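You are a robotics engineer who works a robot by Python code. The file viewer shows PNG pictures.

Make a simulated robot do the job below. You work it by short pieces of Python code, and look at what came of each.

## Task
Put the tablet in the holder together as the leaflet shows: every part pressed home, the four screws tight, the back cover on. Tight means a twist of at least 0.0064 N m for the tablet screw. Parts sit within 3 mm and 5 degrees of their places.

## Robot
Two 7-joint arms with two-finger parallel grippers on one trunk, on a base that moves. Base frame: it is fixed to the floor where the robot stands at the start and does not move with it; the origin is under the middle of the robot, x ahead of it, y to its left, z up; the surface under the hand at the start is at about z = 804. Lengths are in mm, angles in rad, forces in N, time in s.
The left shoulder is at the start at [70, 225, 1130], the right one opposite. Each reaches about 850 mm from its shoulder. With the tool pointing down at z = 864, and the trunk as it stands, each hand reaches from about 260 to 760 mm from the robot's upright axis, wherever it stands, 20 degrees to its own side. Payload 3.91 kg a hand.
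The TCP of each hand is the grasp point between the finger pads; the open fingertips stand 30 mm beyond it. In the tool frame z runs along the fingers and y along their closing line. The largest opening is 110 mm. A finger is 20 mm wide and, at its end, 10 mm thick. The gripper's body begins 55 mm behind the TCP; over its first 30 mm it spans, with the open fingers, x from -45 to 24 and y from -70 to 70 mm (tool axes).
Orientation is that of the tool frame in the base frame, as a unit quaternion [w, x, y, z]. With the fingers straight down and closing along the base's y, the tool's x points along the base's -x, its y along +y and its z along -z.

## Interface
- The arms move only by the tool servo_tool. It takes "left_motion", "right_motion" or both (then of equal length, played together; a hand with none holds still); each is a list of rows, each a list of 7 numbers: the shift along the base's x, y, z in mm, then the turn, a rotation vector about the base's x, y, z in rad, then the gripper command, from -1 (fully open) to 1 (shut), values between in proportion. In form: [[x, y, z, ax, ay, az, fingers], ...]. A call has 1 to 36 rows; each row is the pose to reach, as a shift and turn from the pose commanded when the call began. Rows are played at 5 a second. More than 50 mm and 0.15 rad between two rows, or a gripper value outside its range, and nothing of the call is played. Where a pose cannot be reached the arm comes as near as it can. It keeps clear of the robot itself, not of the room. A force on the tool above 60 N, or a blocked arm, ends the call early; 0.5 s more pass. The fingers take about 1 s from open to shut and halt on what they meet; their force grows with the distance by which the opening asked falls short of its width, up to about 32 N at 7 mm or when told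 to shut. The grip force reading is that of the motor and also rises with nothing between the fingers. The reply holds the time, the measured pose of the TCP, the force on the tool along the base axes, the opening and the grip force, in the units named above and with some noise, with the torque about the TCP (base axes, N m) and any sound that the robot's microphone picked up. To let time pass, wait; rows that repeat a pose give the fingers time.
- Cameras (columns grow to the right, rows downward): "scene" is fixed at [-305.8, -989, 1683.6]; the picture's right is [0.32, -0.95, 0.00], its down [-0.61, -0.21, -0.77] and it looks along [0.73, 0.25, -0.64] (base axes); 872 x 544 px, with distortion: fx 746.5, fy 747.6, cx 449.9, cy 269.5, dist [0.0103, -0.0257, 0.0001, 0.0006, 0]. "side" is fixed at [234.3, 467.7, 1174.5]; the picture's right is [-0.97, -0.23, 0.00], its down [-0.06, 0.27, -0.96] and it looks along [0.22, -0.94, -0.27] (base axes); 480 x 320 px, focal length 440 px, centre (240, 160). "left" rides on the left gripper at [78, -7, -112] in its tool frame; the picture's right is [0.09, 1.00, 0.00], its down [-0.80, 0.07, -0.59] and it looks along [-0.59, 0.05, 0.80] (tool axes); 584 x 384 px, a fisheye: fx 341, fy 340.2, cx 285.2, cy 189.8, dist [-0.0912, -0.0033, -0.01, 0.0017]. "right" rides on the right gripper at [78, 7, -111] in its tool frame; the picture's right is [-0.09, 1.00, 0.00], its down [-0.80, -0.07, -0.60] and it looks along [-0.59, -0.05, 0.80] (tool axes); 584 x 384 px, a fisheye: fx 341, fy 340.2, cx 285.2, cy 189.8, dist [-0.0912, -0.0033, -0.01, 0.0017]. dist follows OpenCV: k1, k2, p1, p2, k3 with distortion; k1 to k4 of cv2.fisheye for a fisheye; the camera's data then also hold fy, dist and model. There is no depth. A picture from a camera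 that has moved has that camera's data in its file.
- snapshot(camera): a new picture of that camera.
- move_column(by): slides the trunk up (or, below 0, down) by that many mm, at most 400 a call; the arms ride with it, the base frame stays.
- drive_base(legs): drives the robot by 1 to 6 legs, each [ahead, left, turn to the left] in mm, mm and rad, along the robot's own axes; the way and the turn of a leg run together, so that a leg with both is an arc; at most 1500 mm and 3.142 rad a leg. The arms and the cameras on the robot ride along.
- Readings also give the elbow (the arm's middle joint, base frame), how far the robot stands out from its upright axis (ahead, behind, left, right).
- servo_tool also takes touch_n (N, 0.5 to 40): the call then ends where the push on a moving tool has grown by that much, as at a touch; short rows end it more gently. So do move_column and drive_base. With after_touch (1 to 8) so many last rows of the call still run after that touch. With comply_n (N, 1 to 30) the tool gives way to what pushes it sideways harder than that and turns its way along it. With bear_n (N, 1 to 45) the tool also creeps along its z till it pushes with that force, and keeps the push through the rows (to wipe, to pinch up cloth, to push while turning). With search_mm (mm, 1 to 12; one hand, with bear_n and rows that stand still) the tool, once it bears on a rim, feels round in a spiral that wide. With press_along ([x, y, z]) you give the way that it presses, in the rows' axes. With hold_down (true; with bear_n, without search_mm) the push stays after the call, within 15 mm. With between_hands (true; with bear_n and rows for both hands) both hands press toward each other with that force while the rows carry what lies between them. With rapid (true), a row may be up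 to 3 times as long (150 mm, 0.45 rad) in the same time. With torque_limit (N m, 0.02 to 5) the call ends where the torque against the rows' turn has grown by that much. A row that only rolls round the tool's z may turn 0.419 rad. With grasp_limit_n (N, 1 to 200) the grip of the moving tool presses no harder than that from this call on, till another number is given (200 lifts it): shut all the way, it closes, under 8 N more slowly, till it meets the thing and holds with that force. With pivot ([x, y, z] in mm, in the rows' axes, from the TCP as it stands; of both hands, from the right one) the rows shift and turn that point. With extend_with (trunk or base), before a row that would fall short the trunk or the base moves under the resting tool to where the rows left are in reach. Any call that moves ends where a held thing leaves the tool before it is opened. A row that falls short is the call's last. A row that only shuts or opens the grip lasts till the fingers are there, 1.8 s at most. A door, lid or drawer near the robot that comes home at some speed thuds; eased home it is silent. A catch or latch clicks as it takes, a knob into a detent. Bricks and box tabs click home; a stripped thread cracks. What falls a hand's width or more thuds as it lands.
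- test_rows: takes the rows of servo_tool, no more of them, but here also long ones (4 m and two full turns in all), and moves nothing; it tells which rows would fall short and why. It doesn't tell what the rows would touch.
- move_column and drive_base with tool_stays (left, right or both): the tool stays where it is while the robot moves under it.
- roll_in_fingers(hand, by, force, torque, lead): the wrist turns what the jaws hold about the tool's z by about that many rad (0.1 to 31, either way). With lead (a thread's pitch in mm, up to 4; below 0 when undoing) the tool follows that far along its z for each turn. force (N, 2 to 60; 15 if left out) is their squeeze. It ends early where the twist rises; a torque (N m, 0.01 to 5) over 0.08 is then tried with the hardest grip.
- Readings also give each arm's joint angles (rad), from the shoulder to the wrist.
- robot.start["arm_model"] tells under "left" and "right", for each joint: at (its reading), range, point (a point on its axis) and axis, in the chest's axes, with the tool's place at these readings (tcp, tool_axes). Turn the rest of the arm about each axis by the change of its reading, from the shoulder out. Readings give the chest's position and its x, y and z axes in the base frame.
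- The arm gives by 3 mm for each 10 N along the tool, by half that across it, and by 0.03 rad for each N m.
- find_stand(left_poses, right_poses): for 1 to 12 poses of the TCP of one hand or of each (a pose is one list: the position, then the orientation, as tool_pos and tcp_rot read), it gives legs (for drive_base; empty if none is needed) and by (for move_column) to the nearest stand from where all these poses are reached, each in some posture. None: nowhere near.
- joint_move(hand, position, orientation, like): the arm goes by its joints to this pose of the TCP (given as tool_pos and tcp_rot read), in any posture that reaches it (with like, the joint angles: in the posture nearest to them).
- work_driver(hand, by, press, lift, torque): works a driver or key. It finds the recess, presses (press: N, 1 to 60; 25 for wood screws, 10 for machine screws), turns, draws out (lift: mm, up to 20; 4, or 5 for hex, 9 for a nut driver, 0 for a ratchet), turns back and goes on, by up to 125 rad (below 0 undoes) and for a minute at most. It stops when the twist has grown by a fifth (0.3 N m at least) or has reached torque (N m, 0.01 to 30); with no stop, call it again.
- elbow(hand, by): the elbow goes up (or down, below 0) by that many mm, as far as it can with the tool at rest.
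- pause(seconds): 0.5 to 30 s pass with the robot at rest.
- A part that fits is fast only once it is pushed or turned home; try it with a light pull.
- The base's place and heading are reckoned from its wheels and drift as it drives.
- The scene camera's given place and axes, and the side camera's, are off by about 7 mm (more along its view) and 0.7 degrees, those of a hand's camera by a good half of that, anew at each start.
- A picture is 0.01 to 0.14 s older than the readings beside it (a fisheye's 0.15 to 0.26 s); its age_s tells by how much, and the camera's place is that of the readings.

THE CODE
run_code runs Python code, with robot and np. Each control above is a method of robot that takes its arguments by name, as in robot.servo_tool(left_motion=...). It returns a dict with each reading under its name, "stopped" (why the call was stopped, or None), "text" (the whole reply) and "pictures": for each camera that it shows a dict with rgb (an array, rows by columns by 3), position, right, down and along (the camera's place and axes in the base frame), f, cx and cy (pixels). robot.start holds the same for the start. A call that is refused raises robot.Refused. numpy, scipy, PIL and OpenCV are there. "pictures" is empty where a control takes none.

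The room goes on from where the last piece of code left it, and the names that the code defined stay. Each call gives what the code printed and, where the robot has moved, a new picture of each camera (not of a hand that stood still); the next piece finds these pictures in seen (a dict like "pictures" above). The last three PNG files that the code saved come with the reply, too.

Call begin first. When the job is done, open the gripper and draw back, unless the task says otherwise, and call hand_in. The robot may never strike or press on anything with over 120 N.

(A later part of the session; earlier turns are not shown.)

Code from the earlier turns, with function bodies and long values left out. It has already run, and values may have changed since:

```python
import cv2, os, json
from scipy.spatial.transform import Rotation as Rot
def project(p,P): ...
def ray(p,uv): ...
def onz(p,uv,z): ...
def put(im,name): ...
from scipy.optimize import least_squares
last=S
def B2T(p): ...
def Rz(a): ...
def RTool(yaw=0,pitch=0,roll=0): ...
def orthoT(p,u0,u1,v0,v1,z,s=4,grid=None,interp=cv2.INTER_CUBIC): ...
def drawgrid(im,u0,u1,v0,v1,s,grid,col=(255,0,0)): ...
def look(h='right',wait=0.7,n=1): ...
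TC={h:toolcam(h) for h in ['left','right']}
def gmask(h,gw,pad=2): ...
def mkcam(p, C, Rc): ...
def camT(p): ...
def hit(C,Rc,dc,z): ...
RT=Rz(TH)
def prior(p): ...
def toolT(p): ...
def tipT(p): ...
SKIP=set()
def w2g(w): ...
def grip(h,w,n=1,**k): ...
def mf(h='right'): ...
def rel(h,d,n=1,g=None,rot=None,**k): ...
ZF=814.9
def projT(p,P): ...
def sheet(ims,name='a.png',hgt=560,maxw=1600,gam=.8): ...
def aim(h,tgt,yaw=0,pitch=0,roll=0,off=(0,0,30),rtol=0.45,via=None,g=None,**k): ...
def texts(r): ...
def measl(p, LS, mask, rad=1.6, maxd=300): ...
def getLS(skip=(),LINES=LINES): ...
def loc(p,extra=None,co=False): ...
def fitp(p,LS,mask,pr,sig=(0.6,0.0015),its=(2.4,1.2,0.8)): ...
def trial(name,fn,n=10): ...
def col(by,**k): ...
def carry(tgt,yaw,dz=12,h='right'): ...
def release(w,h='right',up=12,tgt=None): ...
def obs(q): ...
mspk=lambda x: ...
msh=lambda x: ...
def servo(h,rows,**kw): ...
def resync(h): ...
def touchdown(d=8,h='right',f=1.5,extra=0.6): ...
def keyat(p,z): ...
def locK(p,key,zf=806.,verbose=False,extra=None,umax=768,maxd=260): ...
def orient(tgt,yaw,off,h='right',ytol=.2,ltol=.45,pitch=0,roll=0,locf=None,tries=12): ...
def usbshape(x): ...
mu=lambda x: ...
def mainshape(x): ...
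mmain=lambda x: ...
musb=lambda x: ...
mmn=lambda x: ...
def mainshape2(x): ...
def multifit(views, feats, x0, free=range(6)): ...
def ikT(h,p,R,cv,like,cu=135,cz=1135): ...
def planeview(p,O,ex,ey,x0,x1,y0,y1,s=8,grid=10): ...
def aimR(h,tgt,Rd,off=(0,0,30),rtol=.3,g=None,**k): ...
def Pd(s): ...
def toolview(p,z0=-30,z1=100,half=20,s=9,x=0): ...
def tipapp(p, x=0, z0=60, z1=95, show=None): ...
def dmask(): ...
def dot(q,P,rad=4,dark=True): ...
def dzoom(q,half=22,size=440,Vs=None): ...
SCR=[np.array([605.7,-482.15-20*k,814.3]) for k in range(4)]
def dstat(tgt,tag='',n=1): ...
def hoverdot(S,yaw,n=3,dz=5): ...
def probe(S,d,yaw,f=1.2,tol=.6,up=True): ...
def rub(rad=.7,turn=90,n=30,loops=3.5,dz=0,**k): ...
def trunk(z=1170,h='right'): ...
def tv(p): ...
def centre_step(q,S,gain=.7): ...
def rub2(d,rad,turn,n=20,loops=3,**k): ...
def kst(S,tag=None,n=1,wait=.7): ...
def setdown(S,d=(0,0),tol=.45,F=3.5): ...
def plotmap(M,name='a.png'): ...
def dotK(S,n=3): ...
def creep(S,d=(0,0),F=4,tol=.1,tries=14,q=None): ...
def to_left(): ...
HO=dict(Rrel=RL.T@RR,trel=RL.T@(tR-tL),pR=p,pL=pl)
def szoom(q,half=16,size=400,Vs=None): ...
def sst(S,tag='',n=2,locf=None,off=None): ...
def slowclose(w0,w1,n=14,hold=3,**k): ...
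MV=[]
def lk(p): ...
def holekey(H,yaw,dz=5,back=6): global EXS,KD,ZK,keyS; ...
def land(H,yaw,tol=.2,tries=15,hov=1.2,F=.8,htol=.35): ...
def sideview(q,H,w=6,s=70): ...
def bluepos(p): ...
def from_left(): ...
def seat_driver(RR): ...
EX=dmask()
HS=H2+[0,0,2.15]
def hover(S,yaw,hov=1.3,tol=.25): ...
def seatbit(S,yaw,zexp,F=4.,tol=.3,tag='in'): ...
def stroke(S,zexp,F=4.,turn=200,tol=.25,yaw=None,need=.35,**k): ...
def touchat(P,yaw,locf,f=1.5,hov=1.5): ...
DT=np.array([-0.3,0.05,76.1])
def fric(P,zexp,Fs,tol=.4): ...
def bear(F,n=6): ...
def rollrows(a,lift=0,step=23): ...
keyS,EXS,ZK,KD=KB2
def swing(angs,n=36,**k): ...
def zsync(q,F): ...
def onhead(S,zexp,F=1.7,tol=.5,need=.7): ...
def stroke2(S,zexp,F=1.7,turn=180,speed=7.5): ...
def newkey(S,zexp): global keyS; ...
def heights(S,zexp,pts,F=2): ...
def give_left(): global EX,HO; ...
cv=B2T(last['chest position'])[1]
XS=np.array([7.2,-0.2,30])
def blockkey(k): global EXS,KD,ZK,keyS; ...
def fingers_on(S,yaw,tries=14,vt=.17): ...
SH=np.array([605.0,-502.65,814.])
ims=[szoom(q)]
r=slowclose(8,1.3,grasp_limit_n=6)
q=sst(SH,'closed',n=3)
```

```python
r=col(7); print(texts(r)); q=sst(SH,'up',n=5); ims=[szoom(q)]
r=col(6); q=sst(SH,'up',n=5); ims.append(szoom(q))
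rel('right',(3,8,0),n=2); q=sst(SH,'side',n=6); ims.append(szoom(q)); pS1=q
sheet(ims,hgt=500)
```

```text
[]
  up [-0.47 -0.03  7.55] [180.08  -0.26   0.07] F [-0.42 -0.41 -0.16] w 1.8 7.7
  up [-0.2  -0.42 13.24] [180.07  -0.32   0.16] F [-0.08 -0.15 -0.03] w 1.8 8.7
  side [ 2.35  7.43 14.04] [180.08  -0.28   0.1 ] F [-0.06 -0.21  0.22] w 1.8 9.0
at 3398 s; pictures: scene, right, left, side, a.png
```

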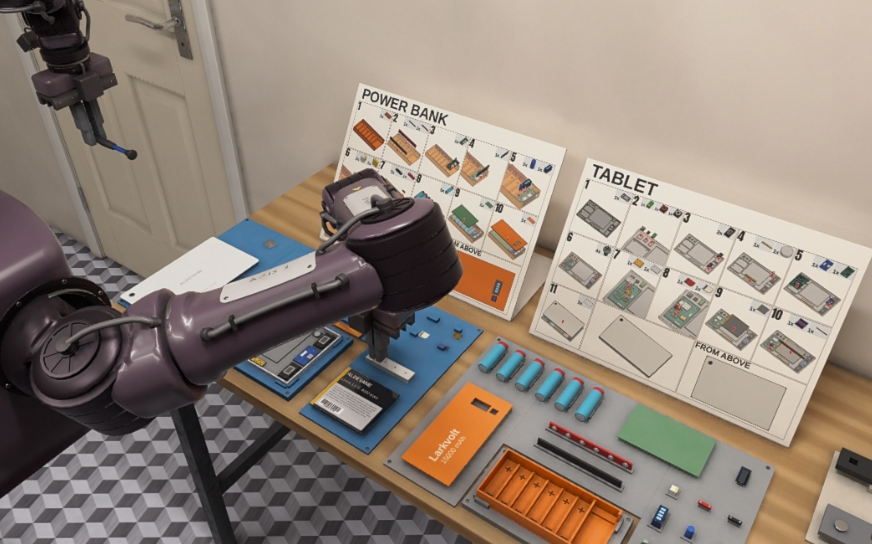

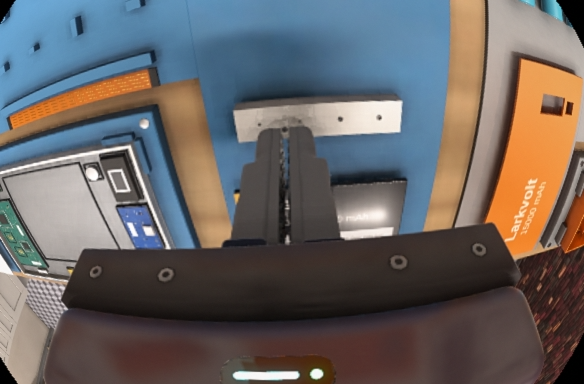

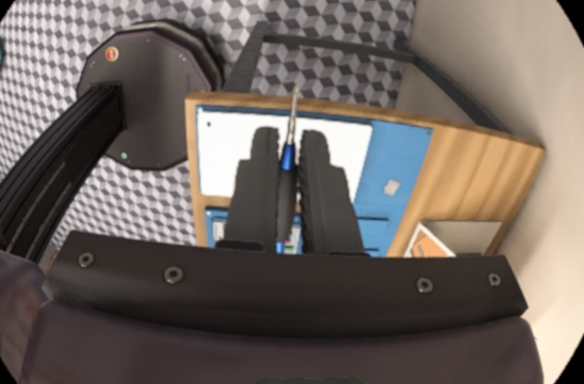

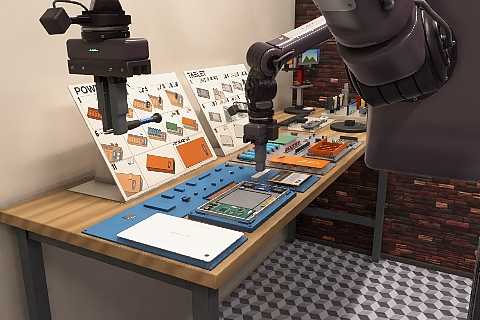

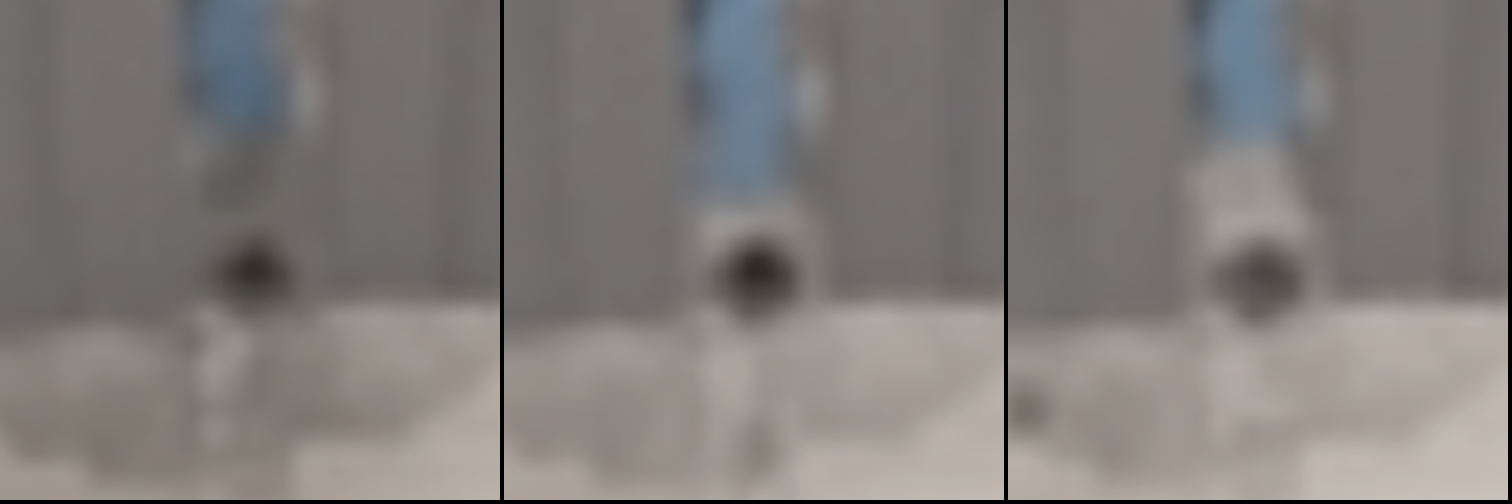

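```python
def inspect_screw(xs=8.):
    aim('right',(590,-480,900),150); aim('right',(570,-480,1000),90,0)
    aim('left',(560,-60,1030),-90,0); aim('left',(560,-60,1030),-180,0); aim('left',(560,-150,1000),-270,0)
    aim('left',(560,-310,985),-270,-58); pl=prior(look('left')); tL,RL=toolT(pl)
    Pt=tL+RL@[60,-20,-52]; RS=RT.T@RTool(90,52); XH=np.array([xs,0,31])
    aimR('right',Pt-RS[:,2]*70,RS,off=XH); obs(prior(look('right')))
    aimR('right',Pt-RS[:,2]*20,RS,off=XH,step=10,touch_n=2); obs(prior(look('right')))
    ims=[]; out=[]
    for a in [0,-88]:
        if a==0: aimR('right',Pt+RS[:,2]*3,RS,off=XH,step=6,touch_n=3)
        else: aimR('right',Pt+RS[:,2]*3,RS@Rz(np.radians(a)),off=XH)
        pr_=obs(prior(look('right'))); pl=prior(look('left',n=6)); t,R=toolT(pr_); out.append((pr_,pl))
        ex=R[:,1] if a==0 else R[:,0]
        ims.append(planeview(pl,t+R@[xs if a==0 else 0,0,0],ex,R[:,2],-8 if a==0 else -2,8 if a==0 else 14,24,36,s=48,grid=1))
    sheet(ims,hgt=576,gam=1,maxw=1700); print(last['right_grip_width'])
    aimR('right',Pt+RS[:,2]*3,RS,off=XH); aimR('right',Pt-RS[:,2]*80,RS,off=XH,step=15)
    aim('left',(560,-120,1030),-270,0); aim('left',(560,-20,1030),-180,0); aim('left',(560,60,1030),-90,0)
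    aim('right',(570,-400,1000),90,0); aim('right',(560,-300,880),150,0)
    return out
SCV=inspect_screw()
```

```text
1.8
at 3444 s; pictures: scene, right, left, side, a.png
```

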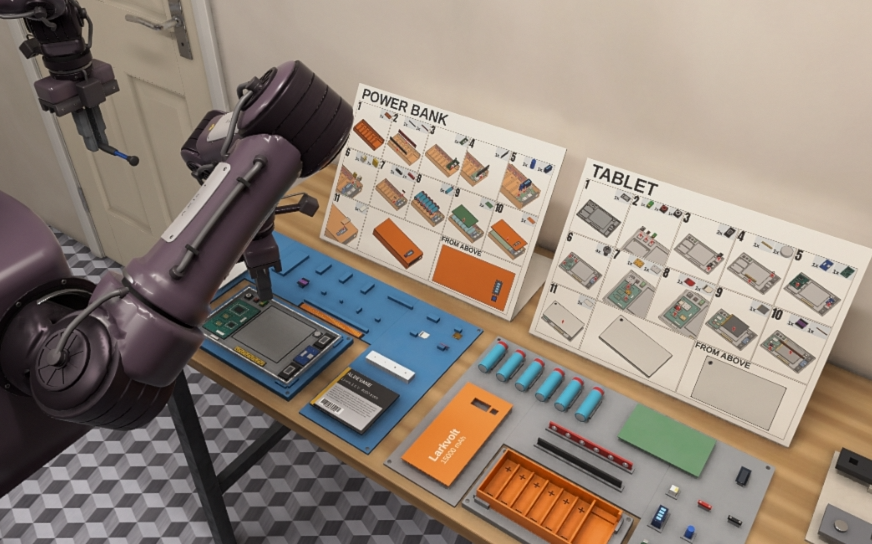

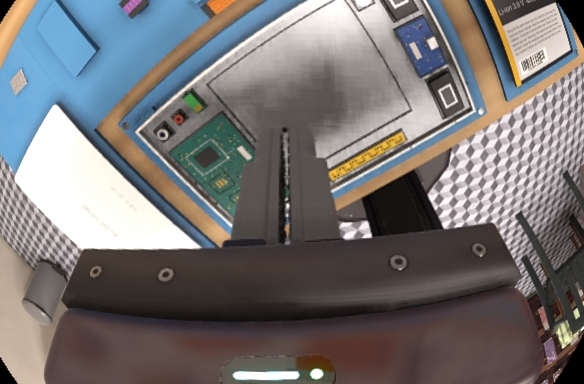

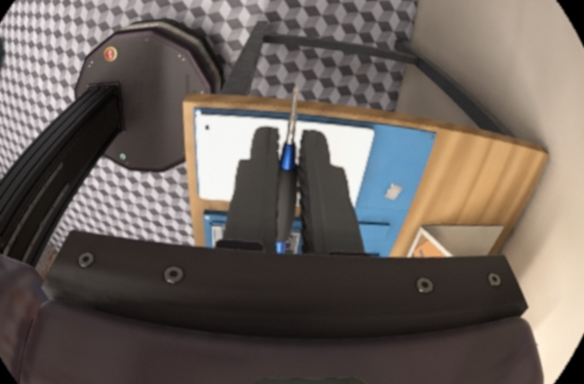

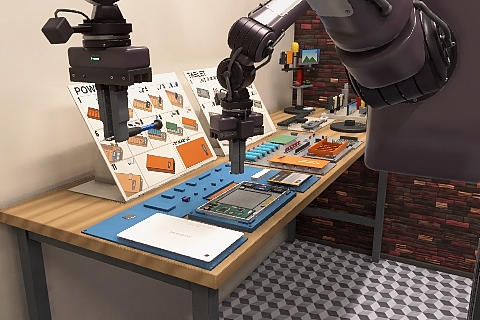

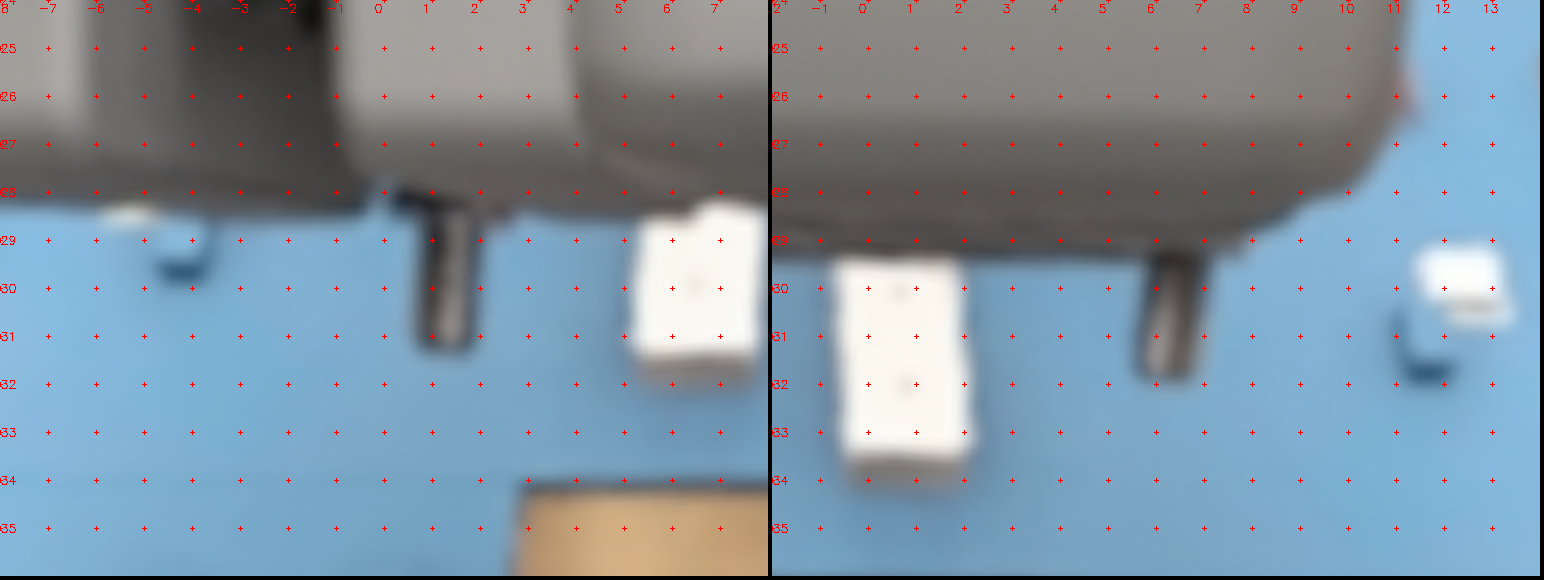

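```python
XS=np.array([7.7,-0.35,32.7]); ZB=ZF+3.0
def holekey(H,yaw,dz=4,back=5):
    global keyS,ZK,KD,EXS
    xd=(RT.T@RTool(yaw))[:,0]
    aim('right',H+[0,0,dz+8]-xd*back,yaw,off=XS); obs(loc(look('right')))
    orient(H+[0,0,dz]-xd*back,yaw,XS,ytol=1,ltol=.4,locf=lambda p:loc(p))
    keyS=obs(loc(look('right',n=6))); ZK=817; KD=200; EXS=np.ones((384,584),np.uint8); cv2.circle(EXS,tuple(int(x) for x in project(TC['right'],XS)),7,0,-1)
    print(keyS['n'],camT(keyS)[0]-camT(prior(keyS['raw']))[0])
def setdownS(P,yaw,zexp=0,tol=.5,F=.7,maxd=2.0):
    for i in range(20):
        aim('right',P+[0,0,zexp+1.5],yaw,off=XS,via=np.array([0,0,1.5])); q=obs(lk(look('right'))); t,R=toolT(q); e=t+R@XS-P
        if np.hypot(*e[:2])<tol and e[2]>zexp+.6 and mf('right')[2]<.7: break
    else: raise RuntimeError('no hover')
    dz=e[2]-zexp-.1; col(-dz)
    for i in range(8):
        q=sst(P,'down',n=1)
        if q['F'][2]>F or q['err'][2]<zexp-maxd: break
        col(-.45); dz+=.45
    q['dz']=dz; return q
H1=np.array([570.27,-214.03,ZB]); trunk(1135)
aim('right',H1+[0,-20,25],230,off=XS); holekey(H1,266)
q=setdownS(H1+[1.5,-3,0],266); z0=q['err'][2]; col(q['dz']+1)
def ring(H,r=.9): return np.array([H+[r*np.cos(a),r*np.sin(a),0] for a in np.arange(6)*np.pi/3])
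def holeview(p,H,s=60,w=5): 
    im=orthoT(p,H[0]-w,H[0]+w,H[1]-w,H[1]+w,H[2],s=s).astype(float); im=np.clip((im-im.min())/(np.percentile(im,99.5)-im.min())*255,0,255).astype(np.uint8)
    return drawgrid(im,-w,w,-w,w,s,1)
put(holeview(keyS,H1+[0,0,z0]),'a.png')
```

```text
orient 2 [0.2 0.  0.1]
45 [-0.81  0.22 -0.8 ]
  down [0.22 0.28 0.29] [266.1   0.    0.2] F [0.11 0.35 0.23] w 1.8 8.5
  down [-0.38  0.1  -0.25] [266.11   0.01   0.39] F [0.08 0.09 0.4 ] w 1.8 8.1
  down [ 0.34 -0.39 -1.  ] [266.1   -0.     0.35] F [ 0.24  0.06 -0.38] w 1.8 8.5
  down [ 0.34 -0.34 -0.98] [266.1   -0.     0.32] F [-0.28  0.1  -0.02] w 1.8 8.7
  down [-0.18 -0.27 -1.5 ] [266.11   0.01   0.32] F [-0.14  0.22  1.59] w 1.8 8.4
at 3465 s; pictures: scene, right, left, side, a.png
```

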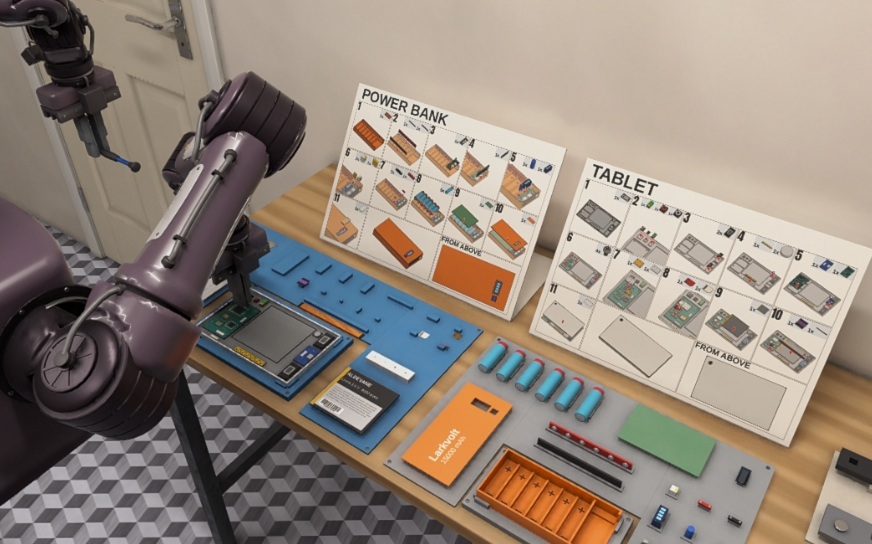

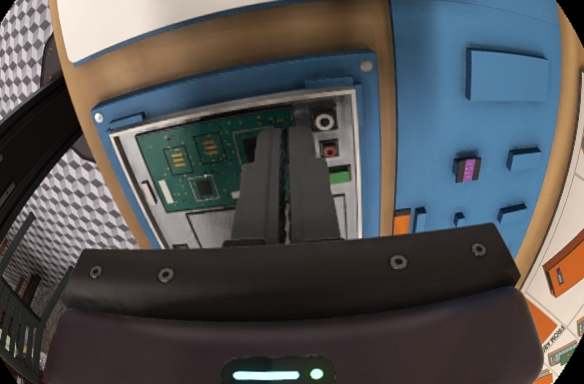

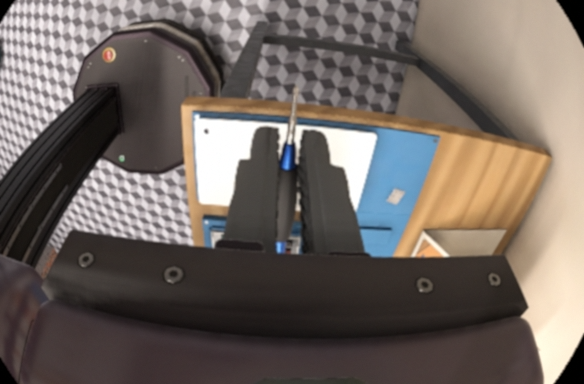

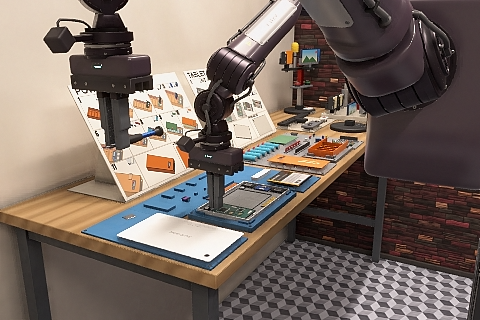

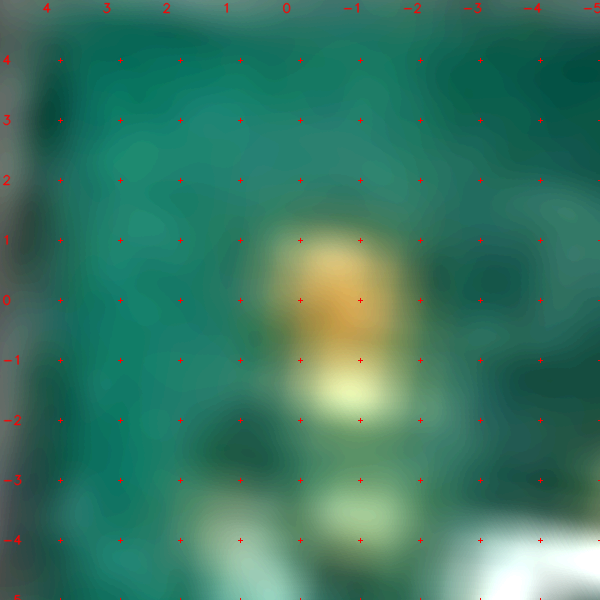

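```python
rel('right',(0,0,15),n=2)
MV2=list(MV)
for a in [(545,-280,835,215),(520,-240,835,185),(510,-270,835,160),(560,-285,835,100),(575,-270,835,25)]:
    try: aim('right',a[:3],a[3])
    except RuntimeError as e: print(a,str(e)[:80]); continue
    q=obs(loc(look('right',n=5))); MV2.append(q); print(a,q['n'],round(q['rms'],2),camT(q)[0]-camT(prior(q['raw']))[0],last['right_grip_width'])
aim('right',(560,-270,840),150); aim('right',(560,-250,840),230)
sheet([orthoT(q,490,580,-262,-205,ZF+3,s=5) for q in MV2],hgt=400,maxw=1800)
```

```text
(545, -280, 835, 215) 114 0.09 [-0.51 -0.24 -0.62] 1.8
(520, -240, 835, 185) 117 0.07 [-1.16 -0.09 -0.88] 1.8
(510, -270, 835, 160) 95 0.06 [-1.16  0.09 -0.17] 1.8
(560, -285, 835, 100) 83 0.04 [-0.55  0.17  0.11] 1.8
(575, -270, 835, 25) 98 0.04 [-1.04  0.39 -0.07] 1.8
at 3485 s; pictures: scene, right, side, a.png
```

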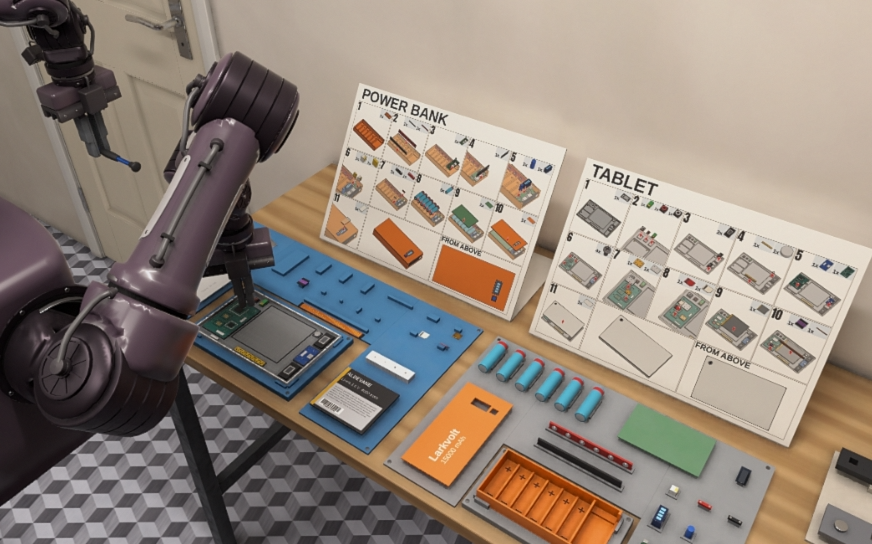

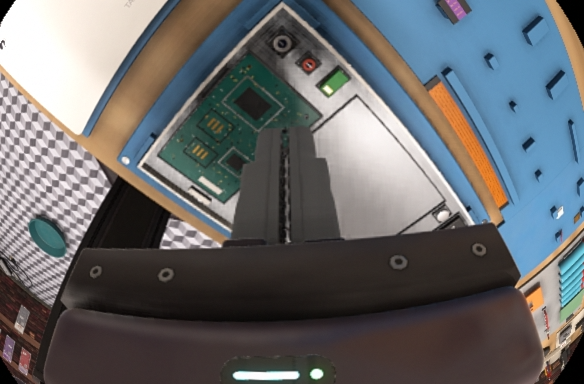

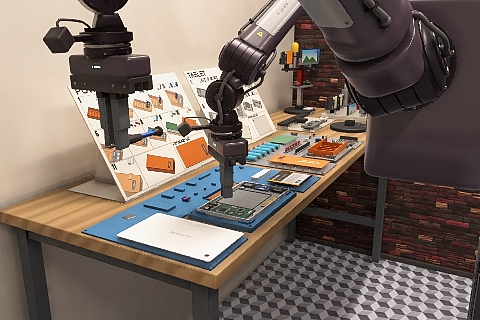

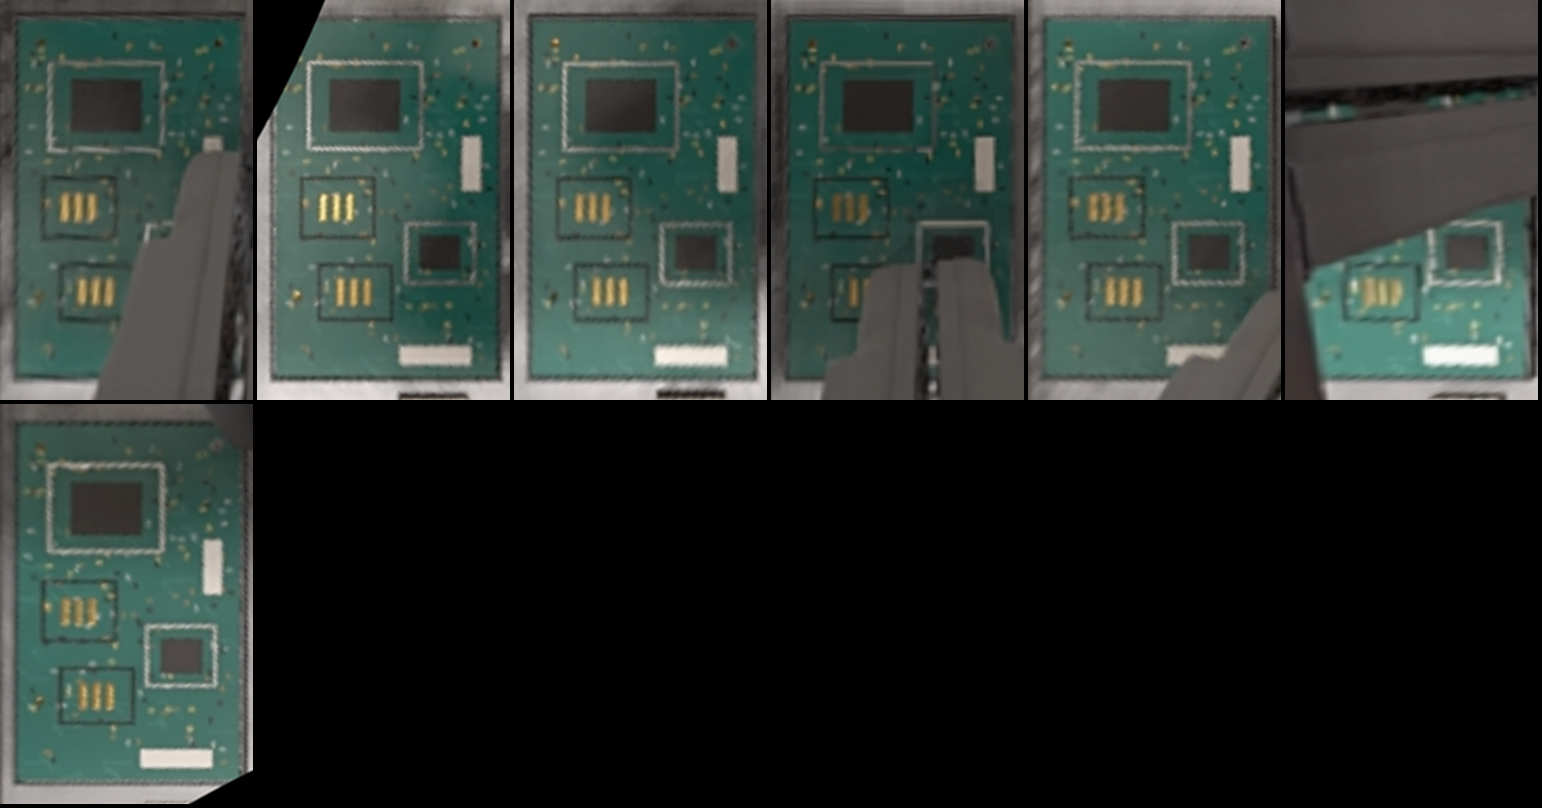

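```python
BW=(488,582,-264,-204); BS=4; ZP=ZF+3.
def bortho(q,extra=None):
    u0,u1,v0,v1=BW; us=u1-(np.arange((u1-u0)*BS)+.5)/BS; vs=v1-(np.arange((v1-v0)*BS)+.5)/BS
    U,V=np.meshgrid(us,vs,indexing='ij'); uv=projT(q,np.stack([U,V,U*0+ZP],-1)).astype(np.float32)
    g=np.log(q['rgb'][...,0].astype(np.float32)*.6+q['rgb'][...,1]*.4+15); o=cv2.remap(g,uv[...,0],uv[...,1],cv2.INTER_CUBIC)
    m=gmask(q['hand'],q['gw'],2); m=m if extra is None else m&extra
    m=cv2.erode(cv2.remap(m,uv[...,0],uv[...,1],cv2.INTER_NEAREST),np.ones((19,19),np.uint8))
    o=cv2.GaussianBlur(o,(0,0),1.3)-cv2.GaussianBlur(o,(0,0),7); sd=np.sqrt(cv2.GaussianBlur(o*o,(0,0),10))+.03
    return np.clip(128+45*o/sd,0,255).astype(np.uint8),m
o2T=lambda x: np.c_[BW[1]-(x[:,1]+.5)/BS,BW[3]-(x[:,0]+.5)/BS,np.full(len(x),ZP)]
T2o=lambda P: np.c_[(BW[3]-P[:,1])*BS-.5,(BW[1]-P[:,0])*BS-.5]
REFO,rm=bortho(MV2[2]); rm[:int(8.5*BS)]=0; rm[-int(8.5*BS):]=0; rm[:,:int(6.5*BS)]=0; rm[:,-int(6.5*BS):]=0
RP=cv2.goodFeaturesToTrack(REFO,110,.05,11,mask=rm,blockSize=7).reshape(-1,2); BX=o2T(RP); BOK=np.ones(len(BX),bool)
def boardpts(q,extra=None):
    o,m=bortho(q,extra); C=camT(q)[0]; g=T2o(C+(BX-C)*((ZP-C[2])/(BX[:,2]-C[2]))[:,None]).astype(np.float32)
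    nw,st,er=cv2.calcOpticalFlowPyrLK(REFO,o,RP.astype(np.float32),g.copy(),winSize=(17,17),maxLevel=1,flags=cv2.OPTFLOW_USE_INITIAL_FLOW,criteria=(3,40,.005))
    gi=np.clip(np.round(g).astype(int),0,[m.shape[1]-1,m.shape[0]-1]); ok=BOK&(st.ravel()>0)&(m[gi[:,1],gi[:,0]]>0)&(er.ravel()<26)&(np.linalg.norm(nw-g,axis=1)<8)
    return np.where(ok)[0],projT(q,o2T(nw[ok])) if ok.any() else np.zeros((0,2))
def locB(p,extra=None):
    p=p.get('raw',p); q0=prior(p); C0,R0_=camT(q0); C0=C0+POFF; m=gmask(p['hand'],p['gw']); m=m if extra is None else m&extra
    q=fitp(mkcam(q0,C0,R0_),getLS(SKIP),m,(C0,R0_)); C,Rc=camT(q); x=np.r_[C-C0,Rot.from_matrix(R0_.T@Rc).as_rotvec()]
    for it in range(2):
        l,dc,_=measl(q,getLS(SKIP),m,1.0); n=np.arange(len(l)); ax=l[:,1].astype(int) if len(l) else n; idx,uv=boardpts(q,extra)
        def f(x):
            C=C0+x[:3]; R=R0_@Rot.from_rotvec(x[3:]).as_matrix()
            a=(hit(C,R,dc,l[:,5])[n,ax]-l[:,2])/.18 if len(l) else []
            b=((projT(mkcam(q,C,R),BX[idx])-uv)/.22).ravel() if len(idx) else []
            return np.r_[a,b,x[:3]/.7,x[3:]/.0015]
        o=least_squares(f,x,loss='soft_l1' if it==0 else 'cauchy',x_scale=[1,1,1,.005,.005,.005]); x=o.x
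        q=mkcam(q,C0+x[:3],R0_@Rot.from_rotvec(x[3:]).as_matrix())
    q['n']=len(l)+len(idx); q['nb']=len(idx); q['rms']=float(np.median(np.abs(o.fun[len(l):-6]))*.22*1.48) if len(idx) else 9.; q['raw']=p; q['bp']=(idx,uv); return q
POFF=np.array([-.7,0,-.25]); Vs_=list(MV2)
for it in range(3):
    obsv=[boardpts(q) for q in Vs_]; res_=np.zeros(len(BX)); cnt=np.zeros(len(BX),int)
    for k in range(len(BX)):
        A=np.zeros((3,3)); b=np.zeros(3); L=[]
        for q,(idx,uv) in zip(Vs_,obsv):
            j=np.where(idx==k)[0]
            if len(j): d=B2T(ray(q,uv[j[0]])[0]); C=camT(q)[0]; M=np.eye(3)-np.outer(d,d); A+=M; b+=M@C; L.append((M,C))
        cnt[k]=len(L)
        if len(L)>=3: A[2,2]+=.01; b[2]+=.01*ZP; BX[k]=np.linalg.solve(A,b); res_[k]=np.sqrt(np.mean([np.sum((M@(BX[k]-C))**2) for M,C in L]))
    print(np.bincount(cnt),np.percentile(res_[cnt>=3],[25,50,75,90]),np.percentile(BX[cnt>=3,2]-ZF,[10,25,50,75,90]))
    BOK=(cnt>=3)&(res_<[.4,.25,.18][it]); Vs_=[locB(q) for q in MV2]
print(BOK.sum(),[(q['nb'],round(q['rms'],2),np.round(camT(q)[0]-camT(q0)[0],2).tolist()) for q,q0 in zip(Vs_,MV2)])
im=orthoT(Vs_[2],*BW,ZP,s=12)
for X in BX[BOK]: c=(int((BW[3]-X[1])*12),int((BW[1]-X[0])*12)); cv2.circle(im,c,2,(255,0,0),-1); cv2.putText(im,'%.1f'%(X[2]-ZF),(c[0]+3,c[1]),0,.42,(255,255,0),1)
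put(im,'a.png'); k2=locB(keyS); print(camT(k2)[0]-camT(keyS)[0],tipT(k2)-tipT(keyS),k2['nb'],k2['rms'])
```

```text
[ 0  0  1 13 24 39 33] [0.07 0.1  0.13 0.17] [2.99 3.11 3.24 3.34 3.54]
[ 2  0  0 13 23 38 34] [0.05 0.07 0.1  0.15] [3.   3.1  3.25 3.34 3.55]
[ 3  0  0 13 23 38 33] [0.05 0.07 0.09 0.14] [3.01 3.1  3.25 3.35 3.55]
103 [(41, 0.11, [-0.04, -0.13, 0.02]), (99, 0.11, [-0.14, 0.12, 0.01]), (103, 0.08, [-0.0, -0.04, 0.01]), (69, 0.13, [0.09, -0.03, 0.06]), (88, 0.11, [-0.13, -0.19, 0.01]), (2, 0.2, [-0.07, 0.11, 0.0]), (97, 0.1, [0.01, 0.04, -0.01])]
[-0.32 -0.03  0.06] [-0.11  0.    0.03] 44 0.15990333211893357
at 3485 s; pictures: a.png
```

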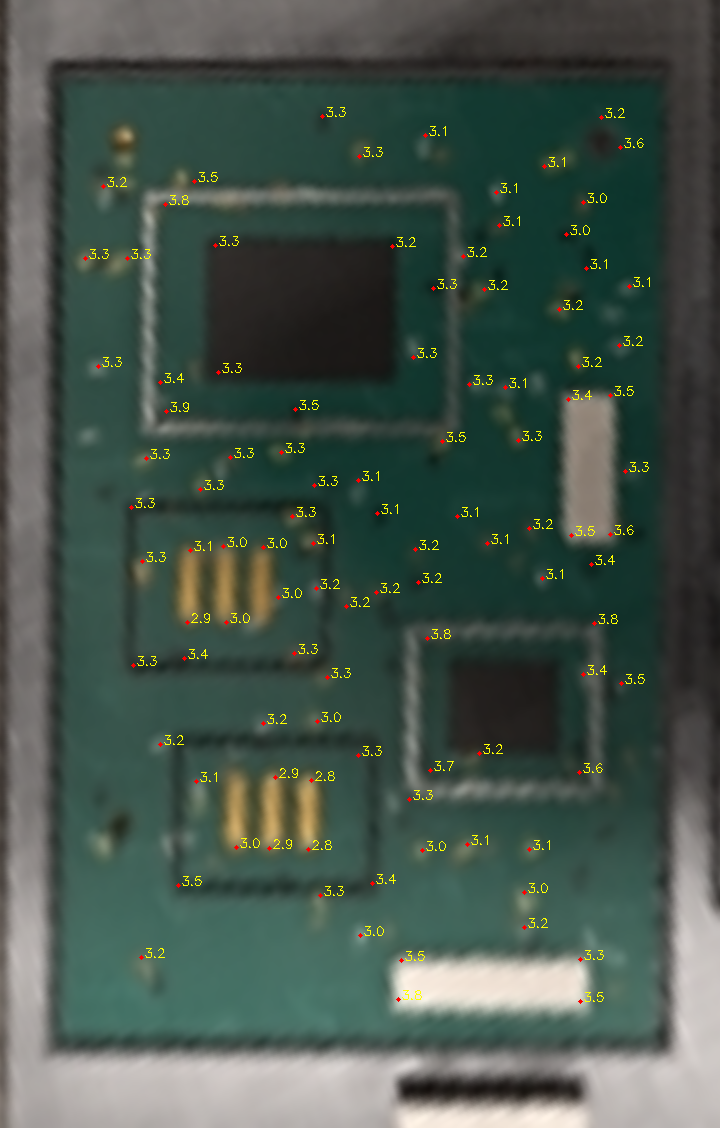

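```python
def holekey(H,yaw,dz=4,back=3,lf=None):
    global keyS,ZK,KD,EXS
    xd=(RT.T@RTool(yaw))[:,0]; lf=lf or locB
    aim('right',H+[0,0,dz+8]-xd*back,yaw,off=XS); obs(lf(look('right')))
    orient(H+[0,0,dz]-xd*back,yaw,XS,ytol=1,ltol=.4,locf=lf)
    keyS=obs(lf(look('right',n=6))); ZK=817; KD=200; EXS=np.ones((384,584),np.uint8); cv2.circle(EXS,tuple(int(x) for x in project(TC['right'],XS)),7,0,-1)
    print(keyS['n'],camT(keyS)[0]-camT(prior(keyS['raw']))[0])
def landS(H,yaw,zb=-.65,tol=.2,tries=12):
    # H: hole at board-top height; ends with the screw's end in touch with the boss
    for j in range(tries):
        for i in range(20):
            aim('right',H+[0,0,zb+1.3],yaw,off=XS,via=np.array([0,0,1.5])); q=obs(lk(look('right'))); t,R=toolT(q); e=t+R@XS-H
            if np.hypot(*e[:2])<.33 and e[2]>zb+.35 and mf('right')[2]<.7: break
        else: continue
        dz=e[2]-zb+.1; col(-dz)
        for i in range(4):
            q=sst(H,'down',n=1)
            if texts(last): print(texts(last))
            if q['F'][2]>.7 or np.hypot(*q['err'][:2])>tol*1.6 or q['err'][2]<zb-.45: break
            col(-.4); dz+=.4
        if np.hypot(*q['err'][:2])<tol and (q['F'][2]>.7 or q['err'][2]<zb-.1): q['dz']=dz; return q
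        col(dz)
    raise RuntimeError('not centred')
holekey(H1,266); ims=[szoom(keyS,20,500)]
q=landS(H1,266); ims.append(szoom(q,20,500)); sheet(ims,hgt=500,gam=.6)
```

```text
orient 1 [-0.39 -0.02 -0.12]
81 [-1.09  0.61 -0.06]
  down [-0.06  0.49 -0.4 ] [265.87   0.02  -0.27] F [-0.29 -0.22 -0.21] w 1.8 8.4
  down [ 0.35 -0.02 -0.49] [265.98   0.42  -0.11] F [-0.21 -0.14 -0.15] w 2.1 6.1
  down [-0.56 -0.12 -0.46] [265.96   0.35  -0.12] F [-0.15  0.05  0.15] w 2.1 5.7
  down [-0.54 -0.34 -0.45] [265.97  -0.1    0.13] F [-0.04 -0.38 -0.12] w 2.1 6.2
  down [ 0.2   0.12 -0.76] [265.94  -0.12   0.19] F [-0.49 -0.43 -0.03] w 2.1 6.2
  down [ 0.18  0.13 -0.74] [265.96  -0.1    0.19] F [-0.74 -0.17 -0.31] w 2.1 6.2
  down [ 0.17  0.31 -1.41] [265.93  -0.12   0.16] F [-0.89 -0.61  0.04] w 2.1 6.7
  down [-0.15 -0.14  0.02] [265.97  -0.09   0.12] F [ 0.31 -0.08  0.35] w 2.1 6.2
  down [-0.06  0.2  -0.7 ] [265.96  -0.04   0.17] F [ 0.4  -0.12  0.14] w 2.1 6.5
  down [ 0.01  0.19 -0.65] [265.95  -0.04   0.17] F [-0.24  0.07 -0.07] w 2.1 5.7
  down [ 0.12  0.1  -1.73] [265.94  -0.08   0.27] F [-0.13 -0.12  0.03] w 2.1 6.1
at 3568 s; pictures: scene, right, side, a.png
```

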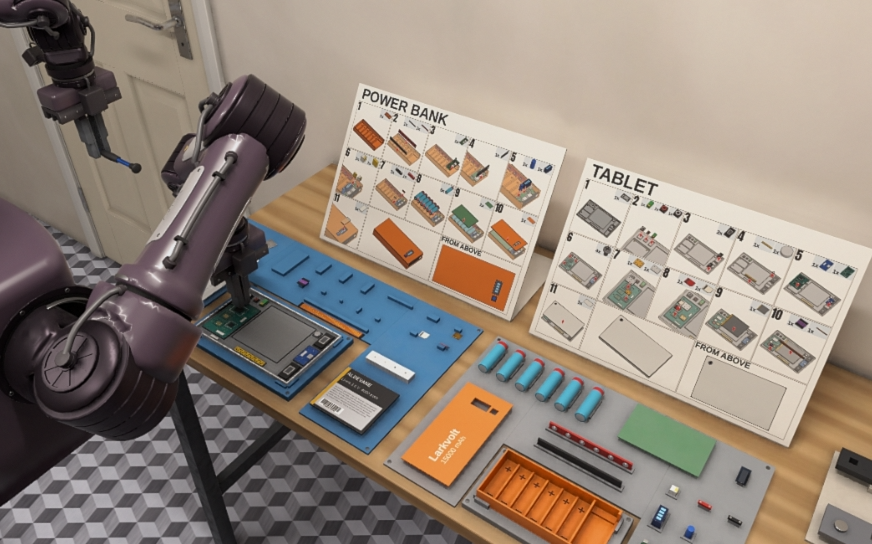

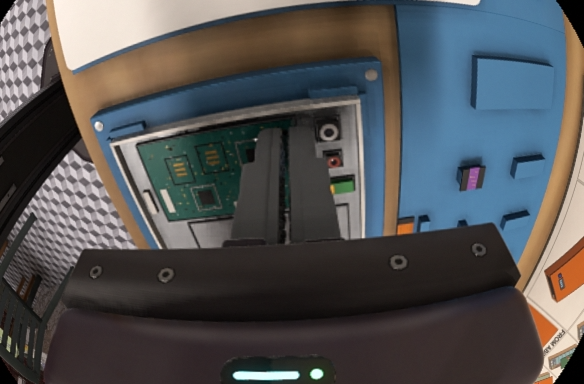

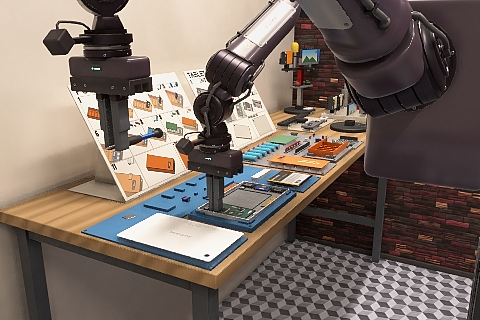

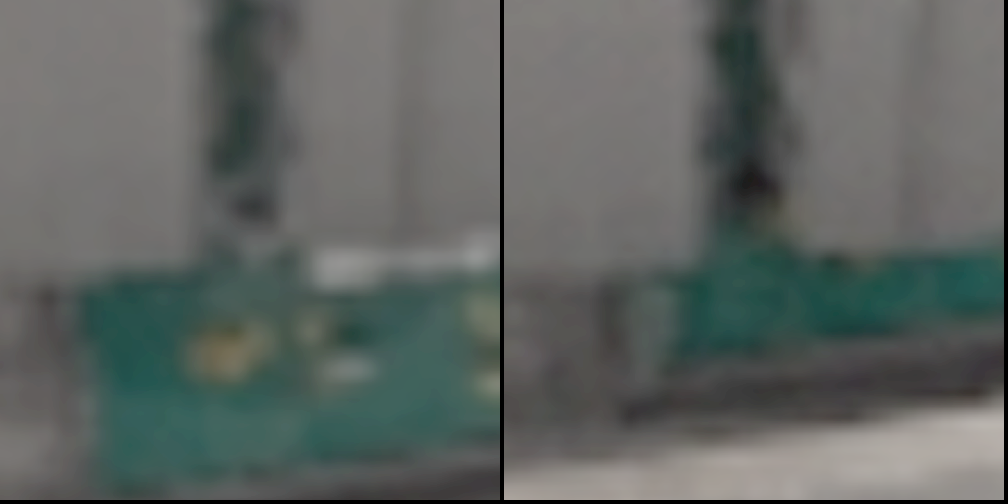

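```python
col(6); q=sst(H1,'up',n=6); ims=[szoom(q,20,500)]
aim('right',(555,-300,ZF+14),200,off=XS); q=locB(look('right',n=6)); ims.append(szoom(q,20,500)); ims.append(szoom(pS1,20,500)); print(last['right_grip_width'],last['right_grip_force'])
sheet(ims,'b.png',hgt=500,gam=.6)
if last['right_grip_width']>1.6: SCV=inspect_screw(7.5)
```

```text
up [ 0.12 -0.18  4.13] [265.97  -0.1    0.06] F [-0.3   0.22  0.15] w 2.1 6.0
2.1 6.3
2.1
at 3619 s; pictures: scene, right, left, side, b.png, a.png
```

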